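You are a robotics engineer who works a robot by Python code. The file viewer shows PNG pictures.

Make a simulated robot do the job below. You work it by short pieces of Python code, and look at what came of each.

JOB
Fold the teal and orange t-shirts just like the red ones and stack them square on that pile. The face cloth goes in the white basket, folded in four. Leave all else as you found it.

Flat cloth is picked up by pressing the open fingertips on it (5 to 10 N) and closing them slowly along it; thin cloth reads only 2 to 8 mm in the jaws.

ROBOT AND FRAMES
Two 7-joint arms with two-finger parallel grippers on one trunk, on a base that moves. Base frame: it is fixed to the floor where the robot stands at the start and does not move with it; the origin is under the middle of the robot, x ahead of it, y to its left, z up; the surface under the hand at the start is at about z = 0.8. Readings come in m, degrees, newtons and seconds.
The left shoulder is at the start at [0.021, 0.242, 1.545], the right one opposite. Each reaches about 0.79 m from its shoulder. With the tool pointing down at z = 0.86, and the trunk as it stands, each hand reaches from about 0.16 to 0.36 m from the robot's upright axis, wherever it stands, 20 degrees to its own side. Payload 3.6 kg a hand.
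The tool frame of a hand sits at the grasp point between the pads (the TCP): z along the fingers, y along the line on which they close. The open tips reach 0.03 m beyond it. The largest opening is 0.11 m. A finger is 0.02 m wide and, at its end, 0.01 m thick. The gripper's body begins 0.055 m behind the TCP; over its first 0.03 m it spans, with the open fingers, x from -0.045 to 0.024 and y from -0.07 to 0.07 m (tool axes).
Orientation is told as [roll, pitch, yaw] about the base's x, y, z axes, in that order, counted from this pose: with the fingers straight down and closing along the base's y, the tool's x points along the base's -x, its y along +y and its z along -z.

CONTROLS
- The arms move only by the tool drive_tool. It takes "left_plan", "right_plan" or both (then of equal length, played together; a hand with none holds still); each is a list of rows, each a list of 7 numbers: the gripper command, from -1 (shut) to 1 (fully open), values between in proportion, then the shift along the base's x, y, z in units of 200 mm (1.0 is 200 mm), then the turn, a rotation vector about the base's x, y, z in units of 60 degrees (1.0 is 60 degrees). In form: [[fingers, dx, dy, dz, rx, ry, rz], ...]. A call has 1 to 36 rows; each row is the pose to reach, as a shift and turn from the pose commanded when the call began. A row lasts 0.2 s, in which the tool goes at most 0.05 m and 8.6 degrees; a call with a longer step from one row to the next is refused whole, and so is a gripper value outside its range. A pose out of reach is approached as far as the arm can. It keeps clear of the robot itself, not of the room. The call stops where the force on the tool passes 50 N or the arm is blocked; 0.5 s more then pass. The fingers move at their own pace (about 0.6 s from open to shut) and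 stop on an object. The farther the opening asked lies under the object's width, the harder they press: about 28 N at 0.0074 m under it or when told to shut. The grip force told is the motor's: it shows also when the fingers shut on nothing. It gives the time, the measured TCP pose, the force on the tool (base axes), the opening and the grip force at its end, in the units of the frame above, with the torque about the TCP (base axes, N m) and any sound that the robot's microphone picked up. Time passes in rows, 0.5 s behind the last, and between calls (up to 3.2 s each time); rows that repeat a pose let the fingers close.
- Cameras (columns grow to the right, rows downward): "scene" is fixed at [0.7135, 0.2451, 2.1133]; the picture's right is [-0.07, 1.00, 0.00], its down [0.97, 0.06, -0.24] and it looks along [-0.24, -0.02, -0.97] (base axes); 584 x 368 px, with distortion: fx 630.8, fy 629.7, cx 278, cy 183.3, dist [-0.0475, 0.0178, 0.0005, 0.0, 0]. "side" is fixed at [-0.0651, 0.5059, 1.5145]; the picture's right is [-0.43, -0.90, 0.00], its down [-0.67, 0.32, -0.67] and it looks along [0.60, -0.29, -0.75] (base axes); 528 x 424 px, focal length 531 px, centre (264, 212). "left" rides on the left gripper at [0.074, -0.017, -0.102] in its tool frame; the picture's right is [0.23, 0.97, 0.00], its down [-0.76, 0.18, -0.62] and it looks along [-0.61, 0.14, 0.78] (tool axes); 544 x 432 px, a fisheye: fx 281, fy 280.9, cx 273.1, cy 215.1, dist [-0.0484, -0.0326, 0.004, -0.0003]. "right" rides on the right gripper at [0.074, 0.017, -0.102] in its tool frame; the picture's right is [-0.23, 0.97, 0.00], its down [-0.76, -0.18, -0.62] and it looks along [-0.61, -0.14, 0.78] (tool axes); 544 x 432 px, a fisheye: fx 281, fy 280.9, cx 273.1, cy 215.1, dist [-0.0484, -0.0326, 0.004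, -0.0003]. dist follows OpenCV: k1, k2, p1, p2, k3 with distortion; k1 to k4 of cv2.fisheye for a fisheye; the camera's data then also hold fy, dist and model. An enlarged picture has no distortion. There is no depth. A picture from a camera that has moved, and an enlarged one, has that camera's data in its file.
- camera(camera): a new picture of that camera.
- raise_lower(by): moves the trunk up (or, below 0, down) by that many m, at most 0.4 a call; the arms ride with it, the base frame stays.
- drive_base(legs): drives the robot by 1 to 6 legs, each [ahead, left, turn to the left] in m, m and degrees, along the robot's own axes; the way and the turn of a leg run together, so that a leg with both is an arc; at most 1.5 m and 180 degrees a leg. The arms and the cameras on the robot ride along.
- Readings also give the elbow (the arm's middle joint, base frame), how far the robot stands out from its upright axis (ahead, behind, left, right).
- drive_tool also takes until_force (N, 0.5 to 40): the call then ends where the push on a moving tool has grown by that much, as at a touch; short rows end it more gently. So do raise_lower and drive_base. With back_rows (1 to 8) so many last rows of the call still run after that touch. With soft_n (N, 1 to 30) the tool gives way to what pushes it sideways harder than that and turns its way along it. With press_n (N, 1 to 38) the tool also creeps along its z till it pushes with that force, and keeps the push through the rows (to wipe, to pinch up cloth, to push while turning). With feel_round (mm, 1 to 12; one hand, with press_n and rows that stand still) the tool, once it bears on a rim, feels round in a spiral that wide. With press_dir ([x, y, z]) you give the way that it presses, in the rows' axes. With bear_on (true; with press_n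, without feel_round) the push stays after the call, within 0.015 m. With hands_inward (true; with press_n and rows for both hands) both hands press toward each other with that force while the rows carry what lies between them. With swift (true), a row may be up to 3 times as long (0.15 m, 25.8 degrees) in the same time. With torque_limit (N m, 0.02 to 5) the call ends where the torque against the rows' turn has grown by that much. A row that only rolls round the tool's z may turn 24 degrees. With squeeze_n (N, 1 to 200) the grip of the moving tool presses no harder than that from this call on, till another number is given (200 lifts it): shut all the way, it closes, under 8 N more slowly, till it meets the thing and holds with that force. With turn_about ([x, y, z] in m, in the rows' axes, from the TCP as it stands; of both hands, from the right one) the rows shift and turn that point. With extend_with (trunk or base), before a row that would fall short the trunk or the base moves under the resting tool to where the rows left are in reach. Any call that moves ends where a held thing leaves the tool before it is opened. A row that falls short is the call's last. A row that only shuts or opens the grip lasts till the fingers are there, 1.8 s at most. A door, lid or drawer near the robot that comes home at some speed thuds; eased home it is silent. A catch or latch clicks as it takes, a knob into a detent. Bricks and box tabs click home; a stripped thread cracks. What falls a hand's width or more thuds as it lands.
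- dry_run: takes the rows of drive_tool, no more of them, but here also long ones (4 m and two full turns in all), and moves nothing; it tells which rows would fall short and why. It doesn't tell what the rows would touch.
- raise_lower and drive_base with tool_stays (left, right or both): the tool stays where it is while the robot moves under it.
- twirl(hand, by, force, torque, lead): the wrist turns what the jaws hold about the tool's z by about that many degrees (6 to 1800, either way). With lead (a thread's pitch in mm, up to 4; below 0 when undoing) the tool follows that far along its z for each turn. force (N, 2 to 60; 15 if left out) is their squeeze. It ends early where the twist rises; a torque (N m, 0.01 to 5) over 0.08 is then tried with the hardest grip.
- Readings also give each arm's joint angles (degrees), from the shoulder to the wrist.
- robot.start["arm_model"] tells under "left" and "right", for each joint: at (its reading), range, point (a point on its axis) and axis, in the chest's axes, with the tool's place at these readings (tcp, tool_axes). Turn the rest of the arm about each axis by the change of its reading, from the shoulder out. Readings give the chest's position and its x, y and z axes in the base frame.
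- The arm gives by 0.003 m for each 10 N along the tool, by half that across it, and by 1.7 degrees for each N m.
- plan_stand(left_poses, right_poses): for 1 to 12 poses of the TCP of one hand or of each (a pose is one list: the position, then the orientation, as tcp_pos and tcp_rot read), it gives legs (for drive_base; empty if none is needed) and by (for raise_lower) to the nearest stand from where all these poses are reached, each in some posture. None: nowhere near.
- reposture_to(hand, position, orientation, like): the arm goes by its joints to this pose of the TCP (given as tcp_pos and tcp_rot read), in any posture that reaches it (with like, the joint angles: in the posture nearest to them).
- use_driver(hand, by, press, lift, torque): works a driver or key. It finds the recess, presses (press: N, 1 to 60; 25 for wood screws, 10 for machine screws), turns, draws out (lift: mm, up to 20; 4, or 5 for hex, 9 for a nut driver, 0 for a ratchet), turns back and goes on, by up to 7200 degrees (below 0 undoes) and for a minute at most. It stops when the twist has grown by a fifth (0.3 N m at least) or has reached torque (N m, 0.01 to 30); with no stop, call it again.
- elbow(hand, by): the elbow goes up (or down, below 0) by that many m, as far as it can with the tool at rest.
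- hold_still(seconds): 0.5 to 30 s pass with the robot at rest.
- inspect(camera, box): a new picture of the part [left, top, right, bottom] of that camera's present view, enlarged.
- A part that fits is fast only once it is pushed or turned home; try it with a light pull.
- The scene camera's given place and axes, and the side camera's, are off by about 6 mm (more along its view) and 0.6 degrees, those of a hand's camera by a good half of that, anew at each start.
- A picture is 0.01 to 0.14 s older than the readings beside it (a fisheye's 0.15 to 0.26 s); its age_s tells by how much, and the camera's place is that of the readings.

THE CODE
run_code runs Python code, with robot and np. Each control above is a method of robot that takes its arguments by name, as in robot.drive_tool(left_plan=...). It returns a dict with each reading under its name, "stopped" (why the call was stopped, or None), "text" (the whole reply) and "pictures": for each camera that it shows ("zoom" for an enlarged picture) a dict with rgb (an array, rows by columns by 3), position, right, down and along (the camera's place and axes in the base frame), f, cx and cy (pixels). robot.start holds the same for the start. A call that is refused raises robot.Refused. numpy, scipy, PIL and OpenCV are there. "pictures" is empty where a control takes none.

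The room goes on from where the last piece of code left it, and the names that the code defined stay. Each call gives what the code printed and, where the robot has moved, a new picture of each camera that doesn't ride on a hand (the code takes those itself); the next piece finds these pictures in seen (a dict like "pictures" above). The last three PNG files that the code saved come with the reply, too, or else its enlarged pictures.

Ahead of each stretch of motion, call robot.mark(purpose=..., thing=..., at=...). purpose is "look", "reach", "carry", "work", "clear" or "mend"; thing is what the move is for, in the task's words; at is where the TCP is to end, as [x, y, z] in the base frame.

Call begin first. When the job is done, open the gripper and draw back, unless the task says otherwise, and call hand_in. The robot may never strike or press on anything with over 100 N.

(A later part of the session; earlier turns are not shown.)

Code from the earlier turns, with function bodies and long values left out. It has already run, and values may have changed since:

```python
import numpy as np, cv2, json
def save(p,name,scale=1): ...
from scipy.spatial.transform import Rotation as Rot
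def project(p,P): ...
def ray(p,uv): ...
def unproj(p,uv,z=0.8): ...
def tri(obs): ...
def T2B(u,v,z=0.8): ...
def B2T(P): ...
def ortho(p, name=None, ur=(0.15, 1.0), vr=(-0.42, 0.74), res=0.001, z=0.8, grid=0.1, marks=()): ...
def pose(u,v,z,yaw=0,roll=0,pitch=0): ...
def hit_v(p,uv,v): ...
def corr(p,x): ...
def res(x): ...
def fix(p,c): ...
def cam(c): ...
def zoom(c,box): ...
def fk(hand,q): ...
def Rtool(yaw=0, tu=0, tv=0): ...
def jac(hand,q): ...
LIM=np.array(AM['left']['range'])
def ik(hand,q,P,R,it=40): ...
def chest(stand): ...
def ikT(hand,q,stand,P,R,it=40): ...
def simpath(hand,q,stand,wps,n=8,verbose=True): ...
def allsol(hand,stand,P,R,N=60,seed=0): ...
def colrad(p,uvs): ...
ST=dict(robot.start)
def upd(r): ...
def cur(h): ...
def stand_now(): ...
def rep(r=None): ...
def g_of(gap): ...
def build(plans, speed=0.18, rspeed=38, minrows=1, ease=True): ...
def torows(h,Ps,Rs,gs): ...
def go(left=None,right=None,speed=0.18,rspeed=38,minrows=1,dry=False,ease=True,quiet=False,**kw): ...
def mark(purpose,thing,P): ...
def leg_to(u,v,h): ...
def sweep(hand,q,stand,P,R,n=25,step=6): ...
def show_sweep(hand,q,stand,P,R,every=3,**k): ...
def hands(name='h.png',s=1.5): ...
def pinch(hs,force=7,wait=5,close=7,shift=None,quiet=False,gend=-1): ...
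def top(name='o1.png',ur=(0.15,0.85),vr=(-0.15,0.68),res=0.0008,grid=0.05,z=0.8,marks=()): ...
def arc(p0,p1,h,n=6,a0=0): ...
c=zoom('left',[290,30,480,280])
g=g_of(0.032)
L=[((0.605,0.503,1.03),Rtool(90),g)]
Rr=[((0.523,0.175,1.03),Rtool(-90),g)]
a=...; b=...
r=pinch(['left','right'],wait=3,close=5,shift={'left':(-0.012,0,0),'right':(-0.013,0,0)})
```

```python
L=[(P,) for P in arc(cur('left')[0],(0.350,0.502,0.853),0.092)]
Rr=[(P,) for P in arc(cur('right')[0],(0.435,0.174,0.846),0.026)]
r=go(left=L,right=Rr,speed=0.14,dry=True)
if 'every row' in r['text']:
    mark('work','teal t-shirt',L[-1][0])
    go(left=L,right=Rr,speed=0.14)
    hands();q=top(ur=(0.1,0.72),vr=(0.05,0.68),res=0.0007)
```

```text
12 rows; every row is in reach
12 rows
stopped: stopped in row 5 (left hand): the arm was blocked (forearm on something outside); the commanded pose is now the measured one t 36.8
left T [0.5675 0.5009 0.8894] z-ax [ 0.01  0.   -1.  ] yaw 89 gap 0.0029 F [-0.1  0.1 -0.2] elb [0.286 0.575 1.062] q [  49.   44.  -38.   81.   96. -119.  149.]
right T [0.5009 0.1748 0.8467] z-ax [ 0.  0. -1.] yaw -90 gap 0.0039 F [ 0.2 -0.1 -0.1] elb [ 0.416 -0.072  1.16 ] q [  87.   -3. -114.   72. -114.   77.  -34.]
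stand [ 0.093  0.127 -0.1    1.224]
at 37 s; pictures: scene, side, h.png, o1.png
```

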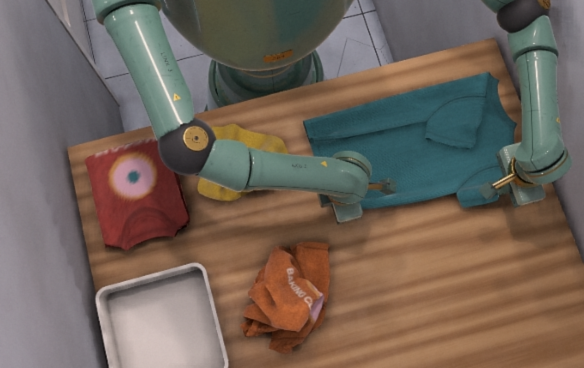

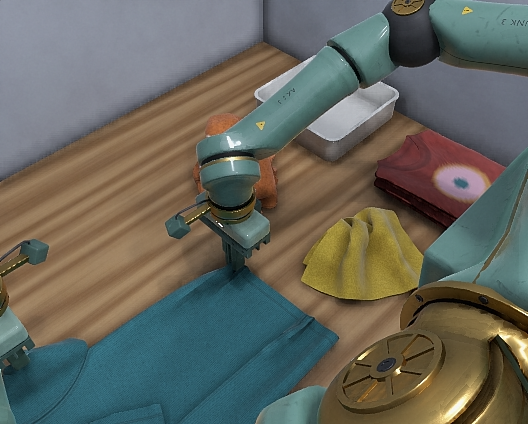

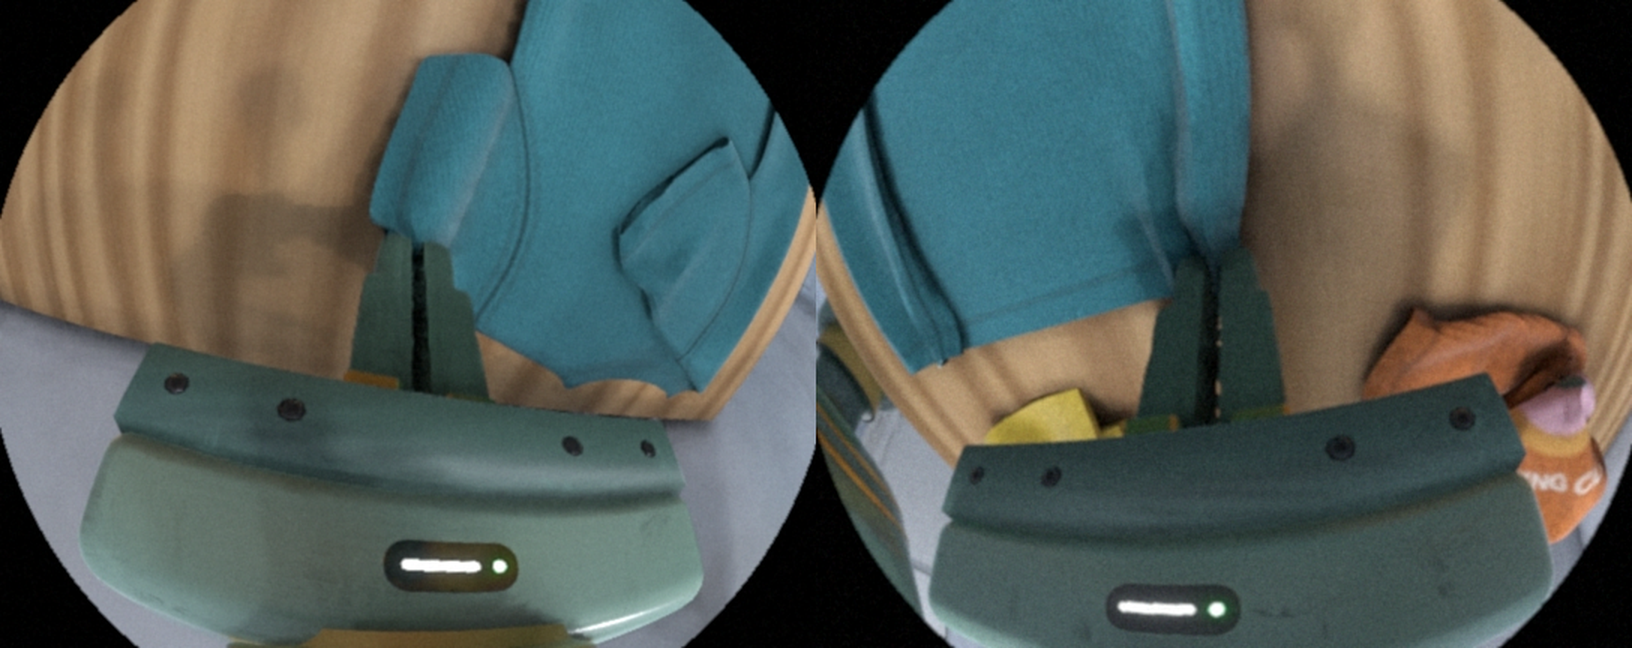

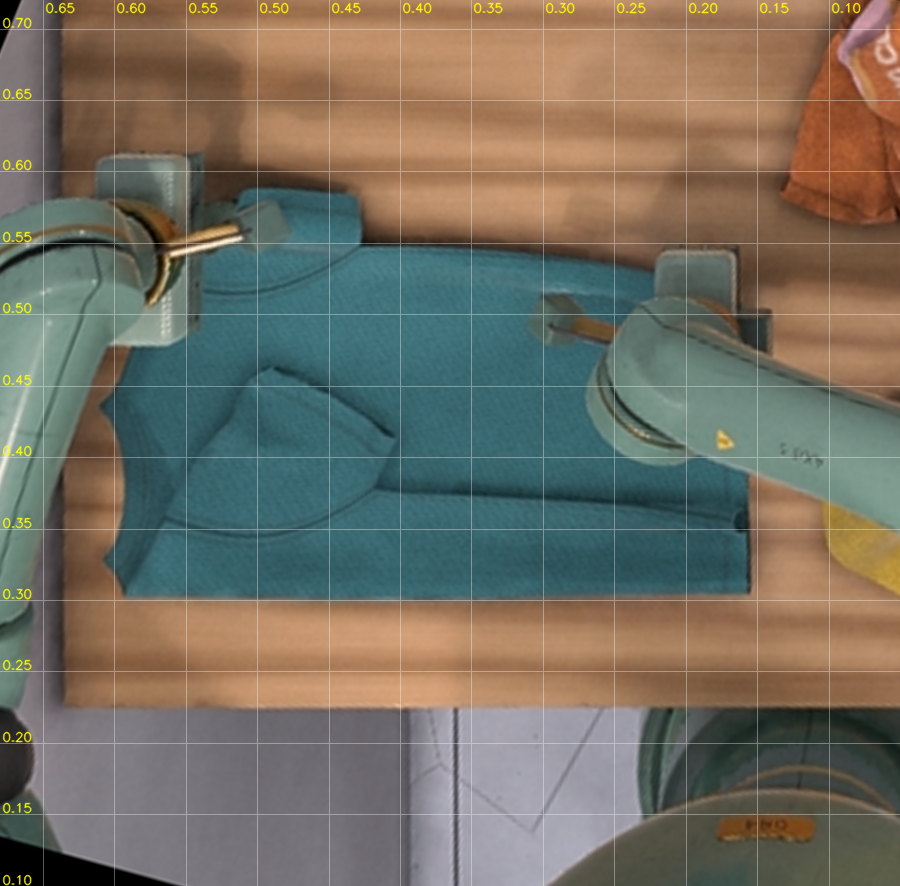

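```python
print(ST['text'][:200],ST['stands out'],ST['chest axes'],ST['chest position'])
def bow(z): return np.interp(z,[1.0,1.225,1.394,1.545],[BOW3,BOW2,1.43,0.17])
ax=np.array(ST['chest axes']);BOW2=np.degrees(np.arcsin(-ax[0,2]));BOW3=BOW2*2;print(BOW2)
def chest(stand):
    u,v,h,z=stand;return np.array([u,v,z]),Rot.from_euler('z',h,degrees=True).as_matrix()@Rot.from_euler('y',bow(z),degrees=True).as_matrix()
s1=(0.06,0.128,-0.1,1.395)
q=simpath('left',[-14,18,0,110,55,-114,43],s1,[((0.283,0.487,0.85),Rtool(90))]);print('act -13,-4,26,101,36,-105,97')
q=simpath('left',[-13,-2,26,97,35,-101,95],s1,[((0.159,0.492,0.856),Rtool(90))]);print('act -33,-8,30,114,40,-96,88')
q=simpath('left',[-33,-8,30,114,40,-96,88],s1,[(P,Rtool(90)) for P in arc((0.159,0.492,0.856),(0.407,0.497,0.85),0.085)],n=2);print('act 6,6,16,80,38,-104,106')
q=simpath('left',[22,8,14,67,37,-108,109],s1,[((0.604,0.503,1.03),Rtool(90))]);print('act 49,8,14,51,37,-122,115')
q=simpath('right',[67,-3,-122,71,-124,64,-111],s1,[((0.372,0.175,0.85),Rtool(-90))]);print('act 53,-4,-110,62,-141,72,-28')
q=simpath('right',[50,-5,-110,59,-141,69,-28],s1,[((0.248,0.166,0.845),Rtool(-90))]);print('act 50,-2,-121,84,-154,76,-4')
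s2=stand_now()
q=simpath('left',[52,-7,44,65,6,-118,95],s2,[(P,Rtool(90)) for P in arc((0.594,0.504,0.835),(0.350,0.502,0.853),0.092)],n=2)
print('now');show_sweep('left',ST['left_joint angles'],s2,*cur('left'),n=22,every=2)
for tu in(0,25):
  for P in [(0.47,0.502,0.936),(0.41,0.502,0.93),(0.35,0.502,0.853)]:
    print(P,tu);show_sweep('left',[30,10,10,100,50,-130,120],s2,P,Rtool(90,tu),n=16,every=3)
```

```text
clock: 36.8
left_tcp_pos: [0.3654, 0.6629, 0.8894]
left_tcp_rot: [-0.4, -0.2, 109.1]
left_contact_force: [-0.1, 0.1, -0.2]
left_wrist_torque: [-0.04, -0.03, 0.0]
left_finger_gap: 0.0029
left_gripper_f [0.57, 0.32, 0.52, 0.3] [[0.9354, 0.3339, -0.1165], [-0.3362, 0.9418, 0.0006], [0.1099, 0.0386, 0.9932]] [0.0442, 0.1512, 1.2241]
6.690150316590332
left [0.283 0.487 0.85 ] err 0.000 q [ -14.   -3.   25.  101.   37. -105.   98.] elbow [0.025 0.365 1.086] [0.365 0.453]
act -13,-4,26,101,36,-105,97
left [0.159 0.492 0.856] err 0.000 q [-34.  -7.  30. 114.  41. -96.  89.] elbow [-0.078  0.347  1.125] [0.347 0.368]
act -33,-8,30,114,40,-96,88
left [0.1756 0.4923 0.8981] err 0.000 q [ -31.   -9.   32.  122.   45. -109.   93.] elbow [-0.067  0.337  1.12 ] [0.337 0.339]
left [0.221  0.4932 0.9281] err 0.000 q [ -22.   -9.   32.  124.   49. -123.  101.] elbow [-0.022  0.338  1.1  ] [0.338 0.338]
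left [0.283  0.4945 0.938 ] err 0.000 q [ -11.   -7.   31.  118.   48. -132.  106.] elbow [0.039 0.344 1.085] [0.341 0.344]
left [0.345  0.4957 0.9251] err 0.000 q [  -2.   -4.   27.  107.   44. -128.  108.] elbow [0.09  0.363 1.082] [0.353 0.363]
left [0.3904 0.4967 0.8929] err 0.000 q [   4.    1.   22.   92.   39. -117.  107.] elbow [0.123 0.387 1.085] [0.375 0.387]
left [0.407 0.497 0.85 ] err 0.000 q [   7.    5.   18.   79.   36. -104.  104.] elbow [0.137 0.405 1.089] [0.396 0.405]
act 6,6,16,80,38,-104,106
left [0.604 0.503 1.03 ] err 0.000 q [  49.    9.   14.   50.   37. -121.  115.] elbow [0.326 0.423 1.208] [0.418 0.423]
act 49,8,14,51,37,-122,115
right [0.372 0.175 0.85 ] err 0.000 q [  52.   -4. -109.   63. -142.   72.  -28.] elbow [ 0.312 -0.065  1.191] [-0.073 -0.065]
act 53,-4,-110,62,-141,72,-28
right [0.248 0.166 0.845] err 0.000 q [  48.   -1. -118.   84. -157.   78.   -6.] elbow [ 0.297 -0.085  1.171] [-0.085 -0.066]
act 50,-2,-121,84,-154,76,-4
left [0.5777 0.5039 0.8822] err 0.000 q [  54.  -12.   48.   77.    6. -130.   95.] elbow [0.354 0.326 1.027] [0.326 0.338]
left [0.533  0.5035 0.9192] err 0.000 q [  54.  -18.   51.   93.    6. -141.   92.] elbow [0.349 0.294 1.031] [0.294 0.309]
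left [0.472 0.503 0.936] err 0.000 q [  49.  -21.   50.  109.   19. -158.   96.] elbow [0.329 0.278 1.014] [0.278 0.279]
left [0.411  0.5025 0.9282] err 0.020 q [  43.  -21.   52.  119.   25. -162.   94.] elbow [0.302 0.278 0.99 ] [0.278 0.278]
left [0.3663 0.5021 0.8978] err 0.022 q [  30.  -21.   50.  125.   36. -162.   97.] elbow [0.246 0.278 0.954] [0.278 0.278]
left [0.35  0.502 0.853] err 0.010 q [  20.  -21.   48.  126.   43. -160.  101.] elbow [0.202 0.278 0.936] [0.277 0.278]
now
[ 107.   47. -136.   81.  122.  -63.  133.] [0.341 0.582 1.242] c2 2.41 c4 1.46 e 0.000
[ 102.   50. -127.   81.  118.  -68.  136.] [0.334 0.591 1.226] c2 2.29 c4 1.29 e 0.000
[  97.   52. -119.   81.  115.  -73.  138.] [0.327 0.597 1.211] c2 2.17 c4 1.15 e 0.000
[  92.   53. -110.   81.  112.  -78.  140.] [0.321 0.601 1.195] c2 2.06 c4 1.04 e 0.000
[  86.   54. -101.   81.  110.  -83.  142.] [0.315 0.604 1.179] c2 1.96 c4 0.96 e 0.000
[ 80.  54. -92.  81. 108. -87. 143.] [0.31  0.605 1.164] c2 1.88 c4 0.91 e 0.000
[ 75.  54. -83.  81. 106. -92. 145.] [0.305 0.605 1.148] c2 1.81 c4 0.87 e 0.000
[ 69.  53. -74.  81. 104. -97. 146.] [0.301 0.603 1.132] c2 1.76 c4 0.86 e 0.000
[  63.   52.  -65.   81.  102. -102.  147.] [0.296 0.599 1.115] c2 1.73 c4 0.87 e 0.000
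[  58.   50.  -56.   81.  100. -107.  148.] [0.293 0.593 1.098] c2 1.72 c4 0.88 e 0.000
[  53.   48.  -47.   81.   98. -113.  148.] [0.29  0.585 1.08 ] c2 1.72 c4 0.92 e 0.000
[  49.   45.  -38.   81.   96. -119.  149.] [0.287 0.574 1.062] c2 1.74 c4 0.96 e 0.000
[  45.   41.  -30.   81.   94. -125.  150.] [0.285 0.56  1.044] c2 1.79 c4 1.03 e 0.000
[  42.   36.  -22.   81.   91. -132.  150.] [0.285 0.543 1.027] c2 1.85 c4 1.10 e 0.000
[  40.   31.  -14.   81.   88. -138.  150.] [0.286 0.523 1.011] c2 1.93 c4 1.18 e 0.000
[  39.   25.   -7.   81.   84. -145.  149.] [0.288 0.499 0.998] c2 2.01 c4 1.27 e 0.000
[  39.   20.    1.   81.   79. -150.  147.] [0.293 0.474 0.988] c2 2.08 c4 1.35 e 0.000
[  39.   14.    7.   81.   73. -153.  144.] [0.298 0.448 0.983] c2 2.12 c4 1.39 e 0.000
[  40.    9.   13.   81.   66. -154.  139.] [0.305 0.425 0.981] c2 2.12 c4 1.39 e 0.000
[  41.    5.   19.   81.   58. -154.  133.] [0.311 0.405 0.982] c2 2.09 c4 1.35 e 0.000
[  43.    1.   23.   81.   50. -152.  127.] [0.317 0.388 0.985] c2 2.04 c4 1.30 e 0.000
[  44.   -2.   28.   81.   42. -149.  121.] [0.323 0.372 0.99 ] c2 2.00 c4 1.25 e 0.000
[  46.   -5.   32.   81.   34. -146.  114.] [0.328 0.358 0.995] c2 1.96 c4 1.21 e 0.000
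(0.47, 0.502, 0.936) 0
[  48.  -21.   49.  110.   23. -162.  101.] [0.325 0.28  1.01 ] c2 2.66 c4 2.04 e 0.000
(0.41, 0.502, 0.93) 0
[  43.  -21.   52.  119.   25. -162.   93.] [0.304 0.278 0.991] c2 2.79 c4 2.14 e 0.021
(0.35, 0.502, 0.853) 0
[  19.  -20.   46.  126.   46. -162.  104.] [0.197 0.282 0.933] c2 3.08 c4 2.28 e 0.000
(0.47, 0.502, 0.936) 25
[  5.  60.  -5. 125.  77. -97. 153.] [0.138 0.638 1.064] c2 2.06 c4 1.11 e 0.000
[   5.   49.    2.  125.   78. -108.  150.] [0.135 0.605 1.018] c2 2.15 c4 1.14 e 0.000
[   6.   37.    8.  125.   78. -120.  146.] [0.139 0.562 0.977] c2 2.27 c4 1.19 e 0.000
[   9.   26.   14.  125.   78. -132.  143.] [0.151 0.511 0.945] c2 2.43 c4 1.29 e 0.000
[  12.   14.   20.  125.   76. -142.  138.] [0.17  0.455 0.926] c2 2.59 c4 1.43 e 0.000
[  17.    3.   26.  125.   71. -149.  130.] [0.195 0.399 0.921] c2 2.73 c4 1.58 e 0.000
[  22.   -6.   33.  125.   63. -152.  120.] [0.22  0.352 0.928] c2 2.79 c4 1.70 e 0.000
[  27.  -13.   39.  125.   54. -150.  109.] [0.242 0.317 0.942] c2 2.78 c4 1.78 e 0.000
[  32.  -18.   44.  125.   44. -147.   98.] [0.262 0.29  0.958] c2 2.75 c4 1.85 e 0.000
(0.41, 0.502, 0.93) 25
[-16.  56.  12. 136.  75. -97. 151.] [0.075 0.631 1.055] c2 2.45 c4 1.48 e 0.000
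[ -11.   45.   14.  136.   77. -109.  147.] [0.072 0.593 1.007] c2 2.52 c4 1.48 e 0.000
[  -7.   33.   18.  136.   79. -121.  144.] [0.078 0.546 0.966] c2 2.64 c4 1.53 e 0.000
[  -3.   21.   22.  136.   80. -133.  140.] [0.094 0.493 0.935] c2 2.80 c4 1.64 e 0.000
[   3.   10.   27.  136.   80. -145.  136.] [0.118 0.437 0.916] c2 3.00 c4 1.83 e 0.000
[   9.   -1.   32.  136.   78. -154.  131.] [0.149 0.381 0.911] c2 3.19 c4 2.09 e 0.000
[  16.  -10.   39.  136.   73. -159.  122.] [0.183 0.332 0.919] c2 3.30 c4 2.32 e 0.000
[  22.  -17.   45.  136.   64. -159.  110.] [0.212 0.299 0.933] c2 3.30 c4 2.42 e 0.000
[  27.  -21.   50.  136.   56. -156.  100.] [0.232 0.278 0.947] c2 3.25 c4 2.48 e 0.000
(0.35, 0.502, 0.853) 25
[-40.  64.   9. 135.  49. -68. 153.] [0.037 0.651 1.11 ] c2 2.41 c4 1.60 e 0.000
[-36.  53.  11. 135.  53. -76. 143.] [0.009 0.62  1.066] c2 2.34 c4 1.42 e 0.000
[-32.  41.  15. 135.  57. -84. 135.] [-0.009  0.579  1.024] c2 2.33 c4 1.30 e 0.000
[-28.  29.  19. 135.  59. -93. 127.] [-0.016  0.529  0.985] c2 2.38 c4 1.22 e 0.000
[ -23.   17.   23.  135.   60. -102.  119.] [-0.009  0.473  0.952] c2 2.46 c4 1.21 e 0.000
[ -17.    6.   28.  135.   61. -111.  111.] [0.011 0.415 0.929] c2 2.58 c4 1.28 e 0.000
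[ -11.   -5.   35.  135.   59. -118.  102.] [0.042 0.36  0.917] c2 2.72 c4 1.45 e 0.000
[  -3.  -14.   42.  135.   57. -124.   93.] [0.081 0.312 0.916] c2 2.84 c4 1.70 e 0.000
[   4.  -21.   49.  135.   53. -127.   85.] [0.118 0.278 0.922] c2 2.94 c4 1.95 e 0.000
at 37 s; pictures: none, as the robot has not moved
```

```python
WL,WR=0.645,-0.365
def simrows(h,q,stand,Ps,Rs):
    out=[]
    for P,R in zip(Ps,Rs):
        q,e,pts=ikT(h,q,stand,P,R);out.append((q,e,pts,P,R))
    return out
def clear_of(h,pts,P,R):
    # least wall clearance of elbow, forearm, wrist, hand body and camera
    cy=-0.017 if h=='left' else 0.017
    S=[(pts[3],0.07),(pts[4],0.06),(pts[5],0.06),(pts[6],0.05),(P+R@np.array([0.074,cy,-0.102]),0.022)]
    S+=[(P+R@np.array([x,y,z]),0.0) for x in(-0.045,0.024) for y in(-0.07,0.07) for z in(-0.055,-0.085)]
    return min(min(WL-p[1],p[1]-WR)-r for p,r in S),min(p[2]-r for p,r in S)
def check(h,Ps,Rs,q=None,stand=None,verbose=True):
    q=ST[h+'_joint angles'] if q is None else q;stand=stand_now() if stand is None else stand
    o=simrows(h,np.array(q,float),stand,Ps,Rs);Q=np.array([a[0] for a in o]);e=max(a[1] for a in o)
    mg=np.minimum(Q-LIM[:,0],LIM[:,1]-Q).min(0);cl=np.array([clear_of(h,*a[2:]) for a in o]);ev=[a[2][3,1] for a in o]
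    ok=e<0.002 and mg.min()>3 and cl[:,0].min()>0.0
    if verbose: print(h,'OK' if ok else 'BAD','err %.3f'%e,'margin',mg.round(0),'wall %.3f (end %.3f) low %.3f'%(cl[:,0].min(),cl[-1,0],cl[:,1].min()),'elbow v %.3f..%.3f'%(min(ev),max(ev)),'q',Q[-1].round(0),'elb',o[-1][2][3].round(3))
    return ok,Q[-1]
def test(left=None,right=None,q={},stand=None,start={},**k):
    global cur
    plans={h:w for h,w in(('left',left),('right',right)) if w is not None};c0=cur
    def c2(h):
        if h in q:
            c,Rc=chest(stand or stand_now());p,r,_=fk(h,q[h]);return Rc@p+c,Rc@r
        return c0(h)
    cur=c2
    try: out=build(plans,**k)
    finally: cur=c0
    res={h:check(h,o[0],o[1],q.get(h),stand) for h,o in out.items()}
    return all(a[0] for a in res.values()),{h:a[1] for h,a in res.items()}
def safe(purpose,thing,left=None,right=None,speed=0.18,force=False,**k):
    ok,_=test(left,right,speed=speed)
    r=go(left,right,speed=speed,dry=True) 
    if (ok or force) and 'every row is in reach' in r['text']:
        w=[a[0] for a in (left if left is not None else right) if a[0] is not None]
        mark(purpose,thing,w[-1] if w else cur('left' if left is not None else 'right')[0])
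        return go(left,right,speed=speed,**k)
    print('NOT RUN');return None
sw=sweep('left',ST['left_joint angles'],stand_now(),*cur('left'),n=22)
for zt in(1.01,0.99):
    q0=min([a for a in sw if a[1][1]>0.44 and a[1][1]<0.58],key=lambda a:abs(a[1][2]-zt));print(q0[1])
    for tu in(20,30,40):
        L=[((0.53,0.502,0.915),Rtool(90,tu*0.3)),((0.472,0.502,0.928),Rtool(90,tu*0.65)),((0.41,0.502,0.912),Rtool(90,tu*0.9)),((0.365,0.502,0.885),Rtool(90,tu)),((0.35-0.03*np.sin(np.radians(tu)),0.502,0.852),Rtool(90,tu))]
        test(left=L,q={'left':q0[0]})
```

```text
[0.2858 0.5228 1.0112]
left OK err 0.000 margin [ 43.  45. 126.   8.  69.  24.  13.] wall 0.000 (end 0.078) low 0.880 elbow v 0.495..0.575 q [ -23.   22.   21.  135.   65. -108.  126.] elb [-0.006  0.495  0.961]
left OK err 0.000 margin [ 36.  40. 123.   6.  74.  26.  17.] wall 0.009 (end 0.083) low 0.865 elbow v 0.471..0.566 q [-30.  17.  24. 137.  56. -88. 112.] elb [-0.044  0.471  0.97 ]
left OK err 0.000 margin [ 29.  36. 121.   5.  76.  27.  20.] wall 0.016 (end 0.083) low 0.849 elbow v 0.453..0.559 q [-37.  13.  26. 136.  51. -68. 100.] elb [-0.076  0.453  0.986]
[0.2928 0.4737 0.9882]
left BAD err 0.000 margin [ 54.  23. 115.   8.  66.   2.   8.] wall 0.076 (end 0.083) low 0.842 elbow v 0.383..0.499 q [ -12.   -0.   32.  135.   63. -125.  111.] elb [0.036 0.383 0.919]
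left OK err 0.000 margin [ 45.  23. 115.   6.  77.  10.  18.] wall 0.083 (end 0.083) low 0.849 elbow v 0.387..0.484 q [ -21.    0.   32.  137.   59. -101.  100.] elb [-0.013  0.387  0.936]
left OK err 0.000 margin [ 37.  22. 114.   5.  82.  13.  23.] wall 0.083 (end 0.083) low 0.849 elbow v 0.381..0.484 q [-29.  -1.  33. 136.  57. -79.  88.] elb [-0.051  0.381  0.955]
at 37 s; pictures: none, as the robot has not moved
```

```python
mark('mend','teal t-shirt',cur('left')[0])
r=upd(robot.elbow(hand='left',by=-0.068));rep(r)
tu=30
L=[((0.53,0.502,0.915),Rtool(90,tu*0.35)),((0.470,0.502,0.926),Rtool(90,tu*0.7)),((0.405,0.502,0.91),Rtool(90,tu*0.92)),((0.358,0.502,0.882),Rtool(90,tu)),((0.336,0.502,0.851),Rtool(90,tu))]
Rr=[((0.488,0.174,0.858),),((0.473,0.174,0.864),),((0.455,0.174,0.862),),((0.441,0.174,0.855),),((0.435,0.174,0.846),)]
r=safe('work','teal t-shirt',L,Rr,speed=0.14)
hands();q=top(ur=(0.1,0.72),vr=(0.05,0.68),res=0.0007)
```

```text
stopped: None t 38.3
left T [0.5674 0.5011 0.8893] z-ax [ 0.01  0.01 -1.  ] yaw 89 gap 0.0029 F [-0.2 -0.   0. ] elb [0.288 0.494 0.994] q [  39.   24.   -5.   82.   83. -146.  149.]
right T [0.5011 0.1752 0.8467] z-ax [ 0. -0. -1.] yaw -90 gap 0.0039 F [ 0.   0.1 -0.1] elb [ 0.416 -0.072  1.16 ] q [  87.   -3. -114.   72. -114.   77.  -34.]
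stand [ 0.093  0.128 -0.1    1.224]
left OK err 0.000 margin [ 41.  30. 118.   5.  78.  17.  19.] wall 0.059 (end 0.083) low 0.863 elbow v 0.420..0.516 q [-25.   7.  29. 137.  58. -96. 105.] elb [-0.028  0.42   0.947]
right OK err 0.000 margin [ 80.  21.  32.  56.  44.  86. 139.] wall 0.208 (end 0.210) low 0.901 elbow v -0.087..-0.075 q [  88.   -0. -115.   88. -120.   77.  -19.] elb [ 0.418 -0.085  1.163]
10 rows; every row is in reach
10 rows
stopped: None t 40.7
left T [0.3352 0.5017 0.8514] z-ax [ 0.5   0.   -0.87] yaw 90 gap 0.0027 F [ 0.4 -0.5  0. ] elb [-0.033  0.435  0.953] q [-27.  10.  27. 137.  57. -94. 107.]
right T [0.4344 0.1743 0.8458] z-ax [ 0. -0. -1.] yaw -90 gap 0.0039 F [-0.2 -0.  -0.1] elb [ 0.418 -0.085  1.163] q [  88.   -0. -115.   88. -120.   76.  -19.]
stand [ 0.092  0.128 -0.1    1.224]
at 41 s; pictures: scene, side, h.png, o1.png
```

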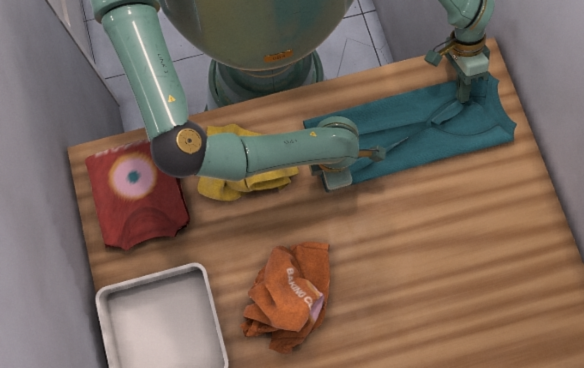

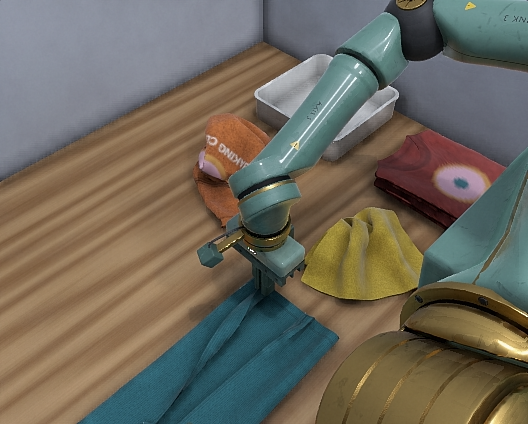

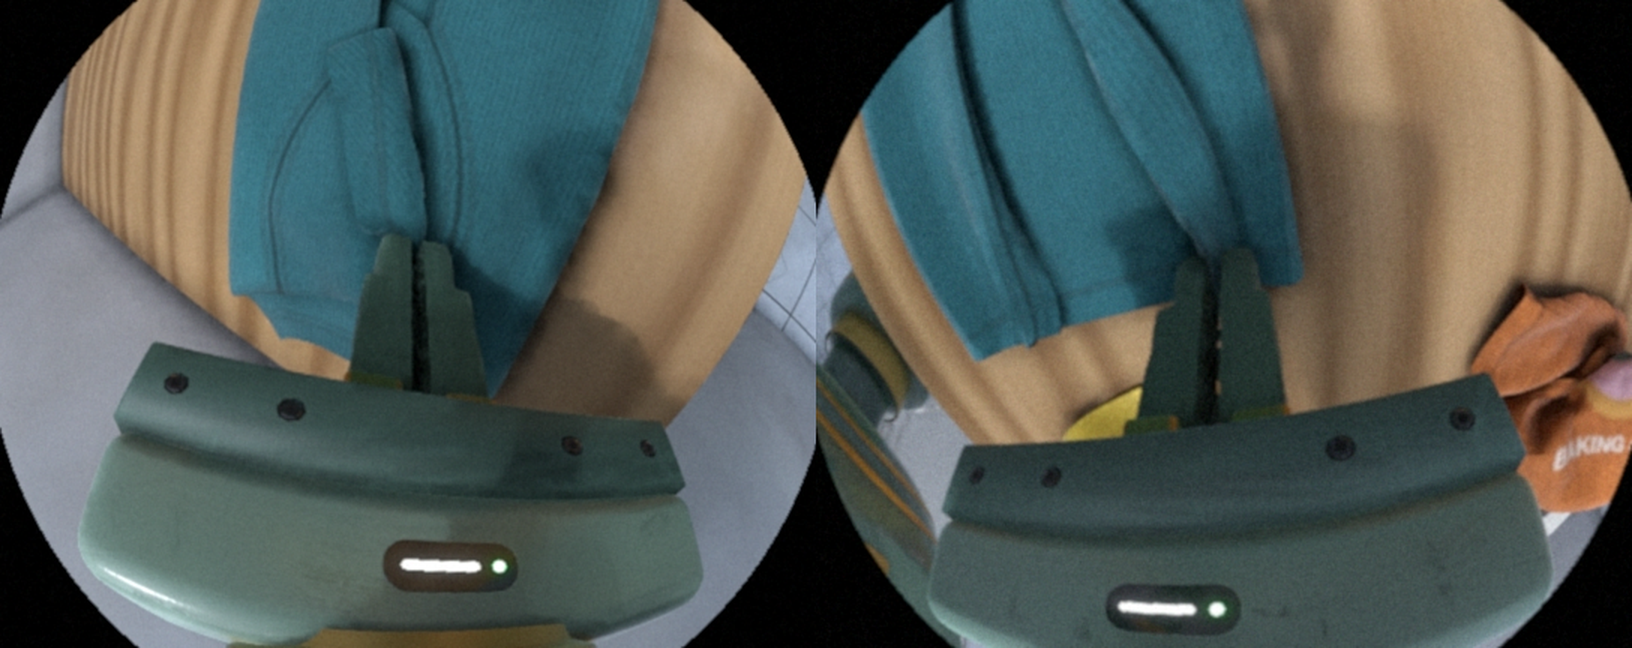

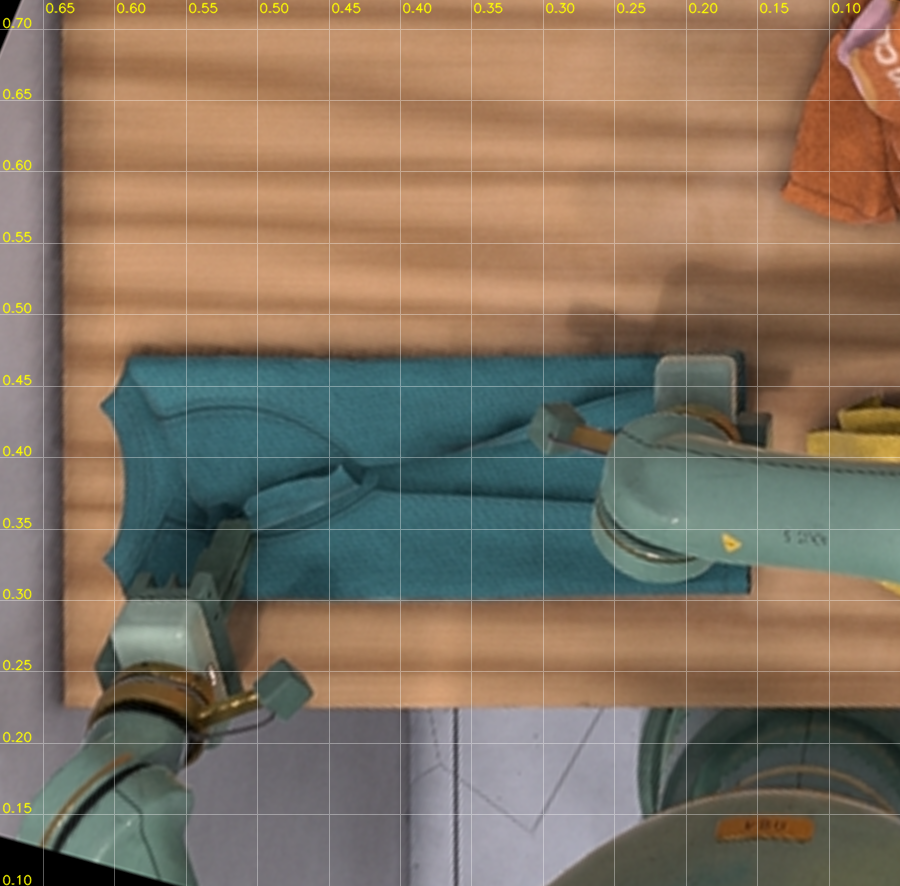

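```python
g=g_of(0.028)
L=[((0.345,0.502,0.851),Rtool(90,27),None),((0.346,0.502,0.852),Rtool(90,22),g),((0.322,0.500,0.852),Rtool(90,12)),((0.296,0.498,0.853),Rtool(90,4)),((0.29,0.46,0.885),Rtool(80,2))]
Rr=[((0.439,0.174,0.844),),((0.439,0.174,0.843),None,g),((0.41,0.175,0.842),),((0.382,0.176,0.845),),((0.385,0.176,0.885),)]
r=safe('clear','teal t-shirt',L,Rr,speed=[0.05,0.02,0.07,0.07,0.14])
hands();q=top(ur=(0.1,0.72),vr=(0.05,0.68),res=0.0007)
```

```text
left BAD err 0.007 margin [ 42.  34. 121.   2.  66.  16.  11.] wall 0.034 (end 0.034) low 0.866 elbow v 0.442..0.541 q [ -18.   32.   12.  142.   98. -148.  161.] elb [0.029 0.541 0.974]
right OK err 0.000 margin [ 78.  22.  30.  42.  38.  83. 152.] wall 0.207 (end 0.207) low 0.897 elbow v -0.088..-0.082 q [  92.    0. -113.  102. -123.   81.   -9.] elb [ 0.422 -0.088  1.187]
8 rows; every row is in reach
NOT RUN
at 41 s; pictures: scene, side, h.png, o1.png
```

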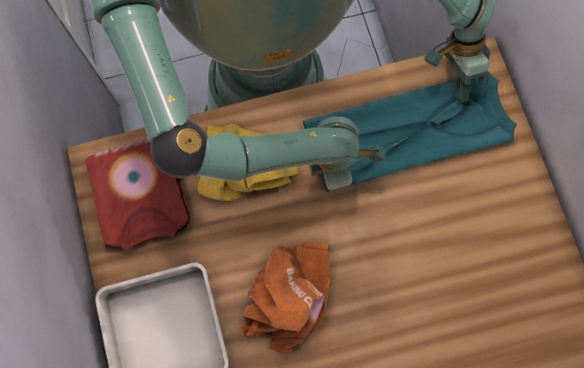

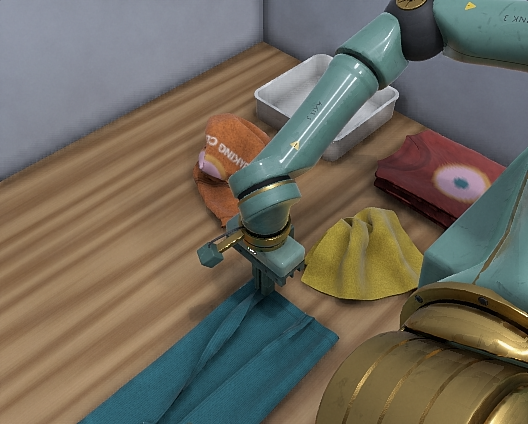

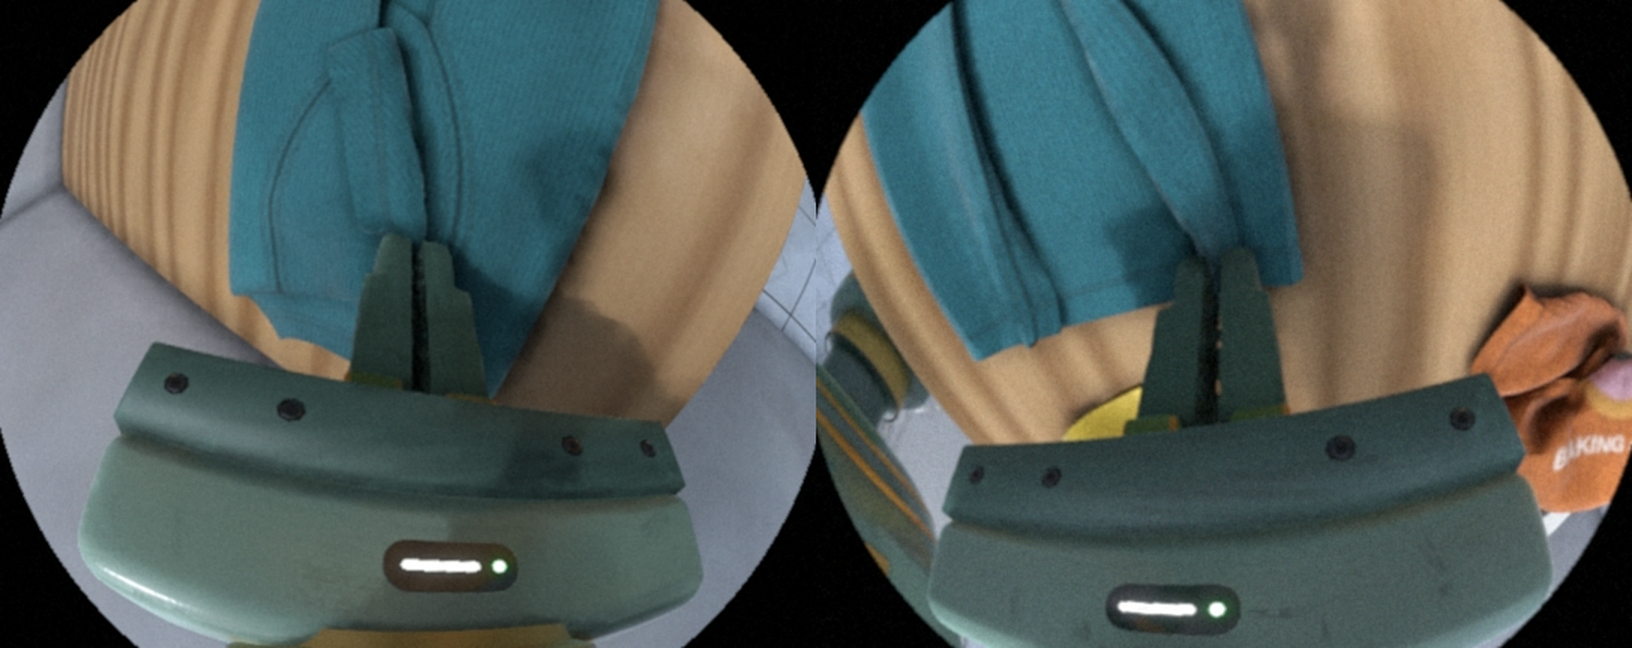

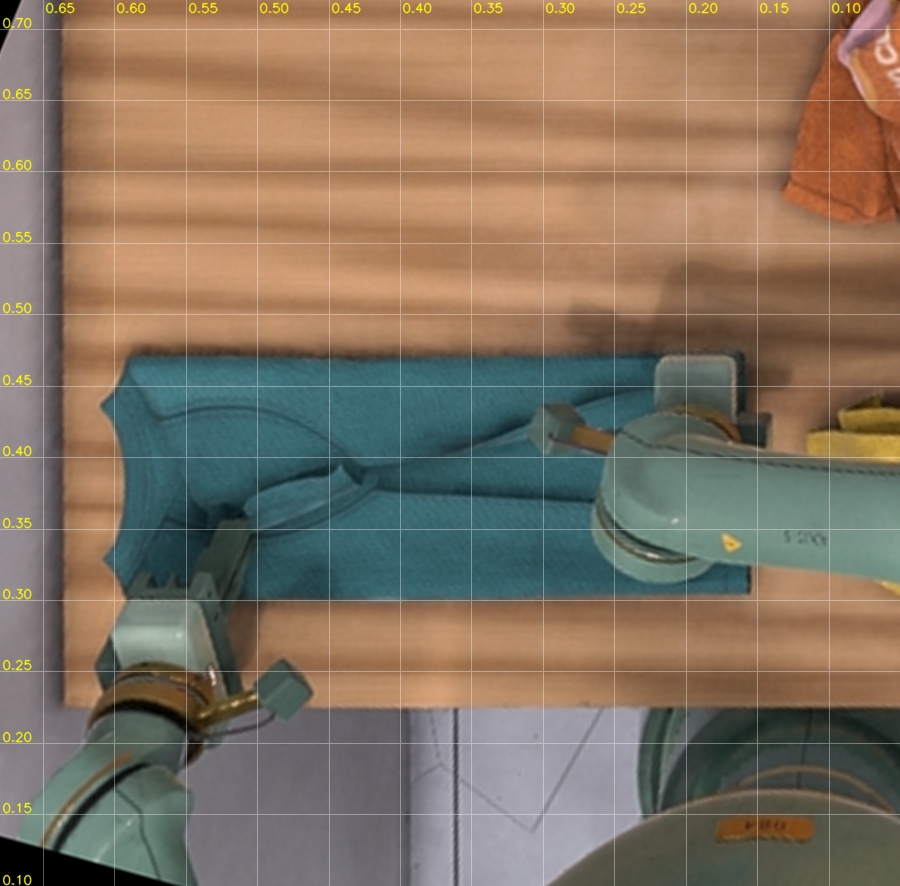

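```python
L=[((0.345,0.502,0.851),Rtool(90,27),None),((0.346,0.502,0.852),Rtool(90,22),g),((0.322,0.500,0.852),Rtool(90,12)),((0.298,0.498,0.853),Rtool(90,3)),((0.305,0.495,0.875),Rtool(80,0)),((0.35,0.46,0.885),Rtool(55,0))]
Rr=[((0.439,0.174,0.844),),((0.439,0.174,0.843),None,g),((0.41,0.175,0.842),),((0.382,0.176,0.845),),((0.39,0.176,0.875),Rtool(-100)),((0.44,0.176,0.89),Rtool(-125))]
r=safe('clear','teal t-shirt',L,Rr,speed=[0.05,0.02,0.07,0.07,0.12,0.15])
hands();q=top(ur=(0.1,0.72),vr=(0.05,0.68),res=0.0007)
```

```text
left OK err 0.000 margin [ 42.  34. 121.   8.  59.  13.  19.] wall 0.009 (end 0.009) low 0.866 elbow v 0.441..0.566 q [  -3.   39.    1.  133.  105. -151.  144.] elb [0.099 0.566 0.978]
right OK err 0.000 margin [ 80.  22.  30.  44.  38.  79. 152.] wall 0.198 (end 0.198) low 0.897 elbow v -0.097..-0.082 q [  89.    2. -108.   92. -123.   85.   12.] elb [ 0.42  -0.097  1.173]
11 rows; every row is in reach
11 rows
stopped: stopped in row 10 (left hand): the arm was blocked (forearm on something outside); the commanded pose is now the measured one t 43.0
left T [0.3086 0.491  0.8744] z-ax [ 0.01 -0.   -1.  ] yaw 77 gap 0.0284 F [ 0.4 -0.1 -0.3] elb [0.037 0.573 0.995] q [ -18.   40.   13.  136.   96. -137.  150.]
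right T [0.3942 0.1748 0.8766] z-ax [ 0.01 -0.   -1.  ] yaw -103 gap 0.0277 F [0.  0.1 0. ] elb [ 0.421 -0.091  1.175] q [  90.    1. -112.  100. -125.   82.    2.]
stand [ 0.093  0.127 -0.1    1.224]
at 43 s; pictures: scene, side, h.png, o1.png
```

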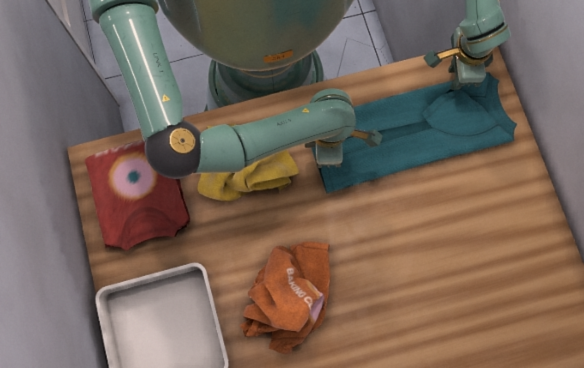

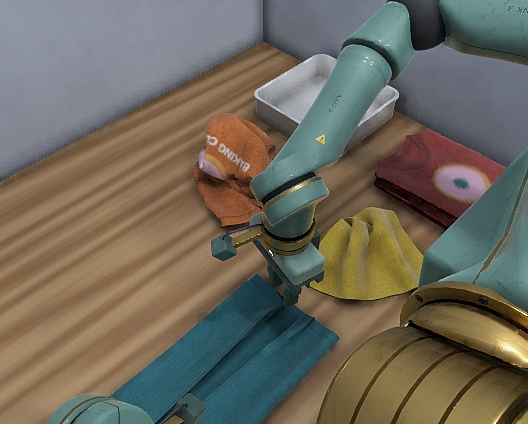

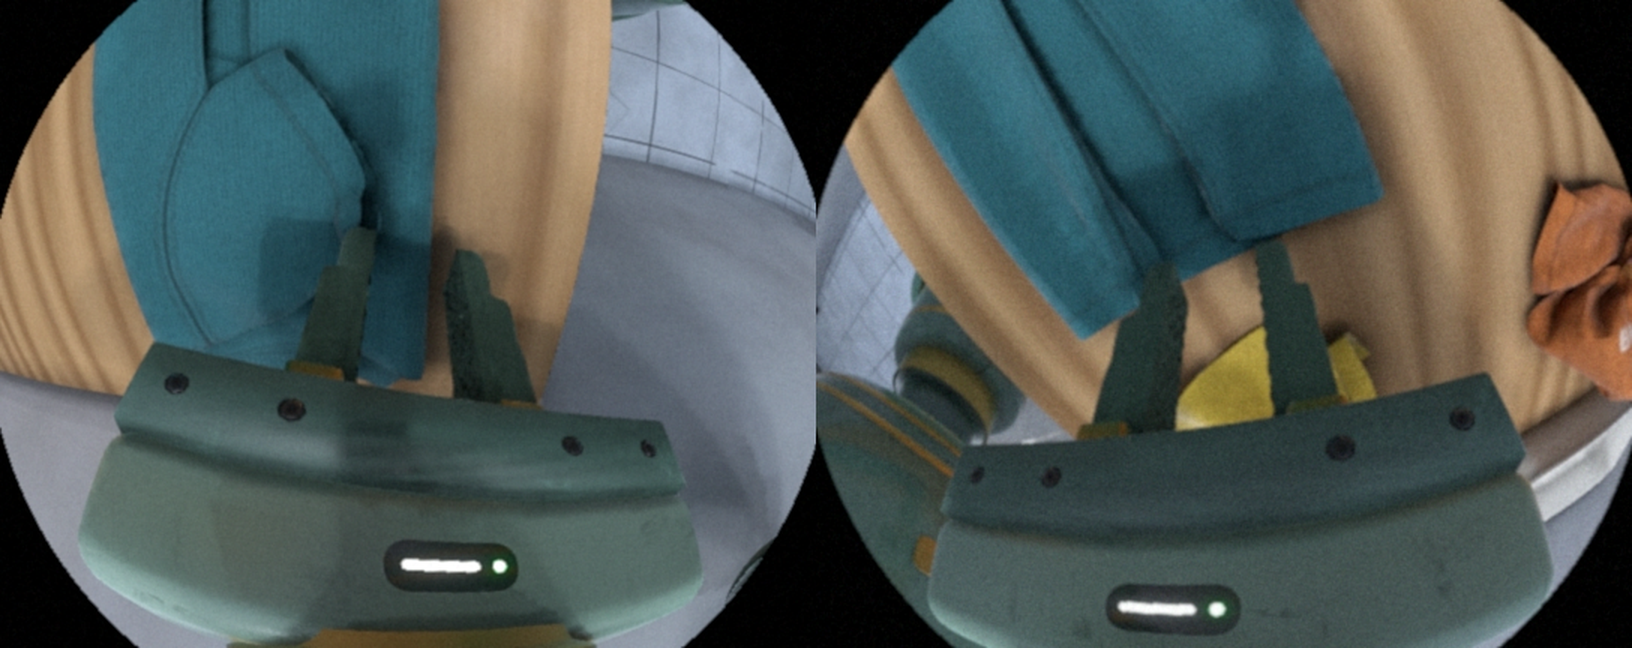

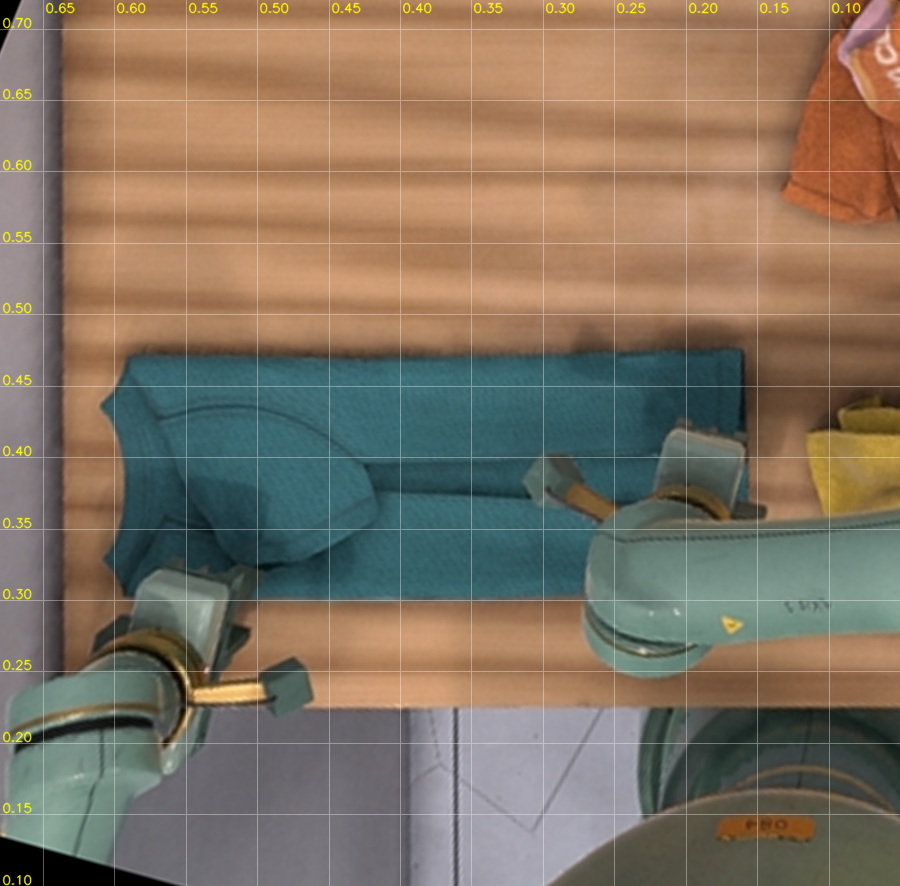

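```python
import re
def probe(h,P,R):
    r=robot.dry_run(**{h+'_plan':torows(h,[np.array(P)],[R],[0])});return r['text']
for z in(0.84,0.95,1.05):
    for u in(0.30,0.26,0.22,0.18):
        print(z,u,probe('right',(u,0.13,z),Rtool(-103))[:150])
print(probe('left',(0.335,0.18,0.84),Rtool(0)));print(probe('left',(0.335,0.05,0.95),Rtool(0)))
a=zoom('right',[0,60,200,400]);save(a,'z1.png',1.5)
a=zoom('scene',[100,0,400,120]);save(a,'z2.png',2)
```

```text
0.84 0.3 every row is in reach
0.84 0.26 right hand would fall short: row 1 (row 1: the arm would meet the robot's body; short by 0.029 m and 0.0 degrees; the last pose is in reach with the t
0.84 0.22 right hand would fall short: row 1 (row 1: the arm would meet the robot's body; short by 0.07 m and 0.0 degrees; the last pose is in reach with the tr
0.84 0.18 right hand would fall short: row 1 (row 1: the arm would meet the robot's body; short by 0.111 m and 0.0 degrees; no clear posture reaches the last po
0.95 0.3 every row is in reach
0.95 0.26 right hand would fall short: row 1 (row 1: the arm would meet the robot's body; short by 0.041 m and 0.0 degrees; the last pose is in reach with the t
0.95 0.22 right hand would fall short: row 1 (row 1: the arm would meet the robot's body; short by 0.079 m and 0.0 degrees; the last pose is in reach with the t
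0.95 0.18 right hand would fall short: row 1 (row 1: the arm would meet the robot's body; short by 0.118 m and 0.0 degrees; the last pose is in reach with the t
1.05 0.3 right hand would fall short: row 1 (row 1: the arm would meet the robot's body; short by 0.013 m and 0.0 degrees; the last pose is in reach with the t
1.05 0.26 right hand would fall short: row 1 (row 1: the arm would meet the robot's body; short by 0.077 m and 0.0 degrees; the last pose is in reach with the t
1.05 0.22 right hand would fall short: row 1 (row 1: the arm would meet the robot's body; short by 0.12 m and 0.0 degrees; the last pose is in reach with the tr
1.05 0.18 right hand would fall short: row 1 (row 1: the arm would meet the robot's body; short by 0.157 m and 0.0 degrees; the last pose is in reach with the t
left hand would fall short: row 1 (row 1: the arm would meet the other arm; short by 0.051 m and 13.0 degrees; the last pose is in reach with the trunk moved by 0.2 m; with extend_with the robot looks for a place from which the rows are in reach)
left hand would fall short: row 1 (row 1: the arm would meet the other arm; short by 0.185 m and 32.0 degrees; the last pose is in reach with the trunk moved by 0.15 m; with extend_with the robot looks for a place from which the rows are in reach)
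at 43 s; pictures: scene, side, z1.png, z2.png
```

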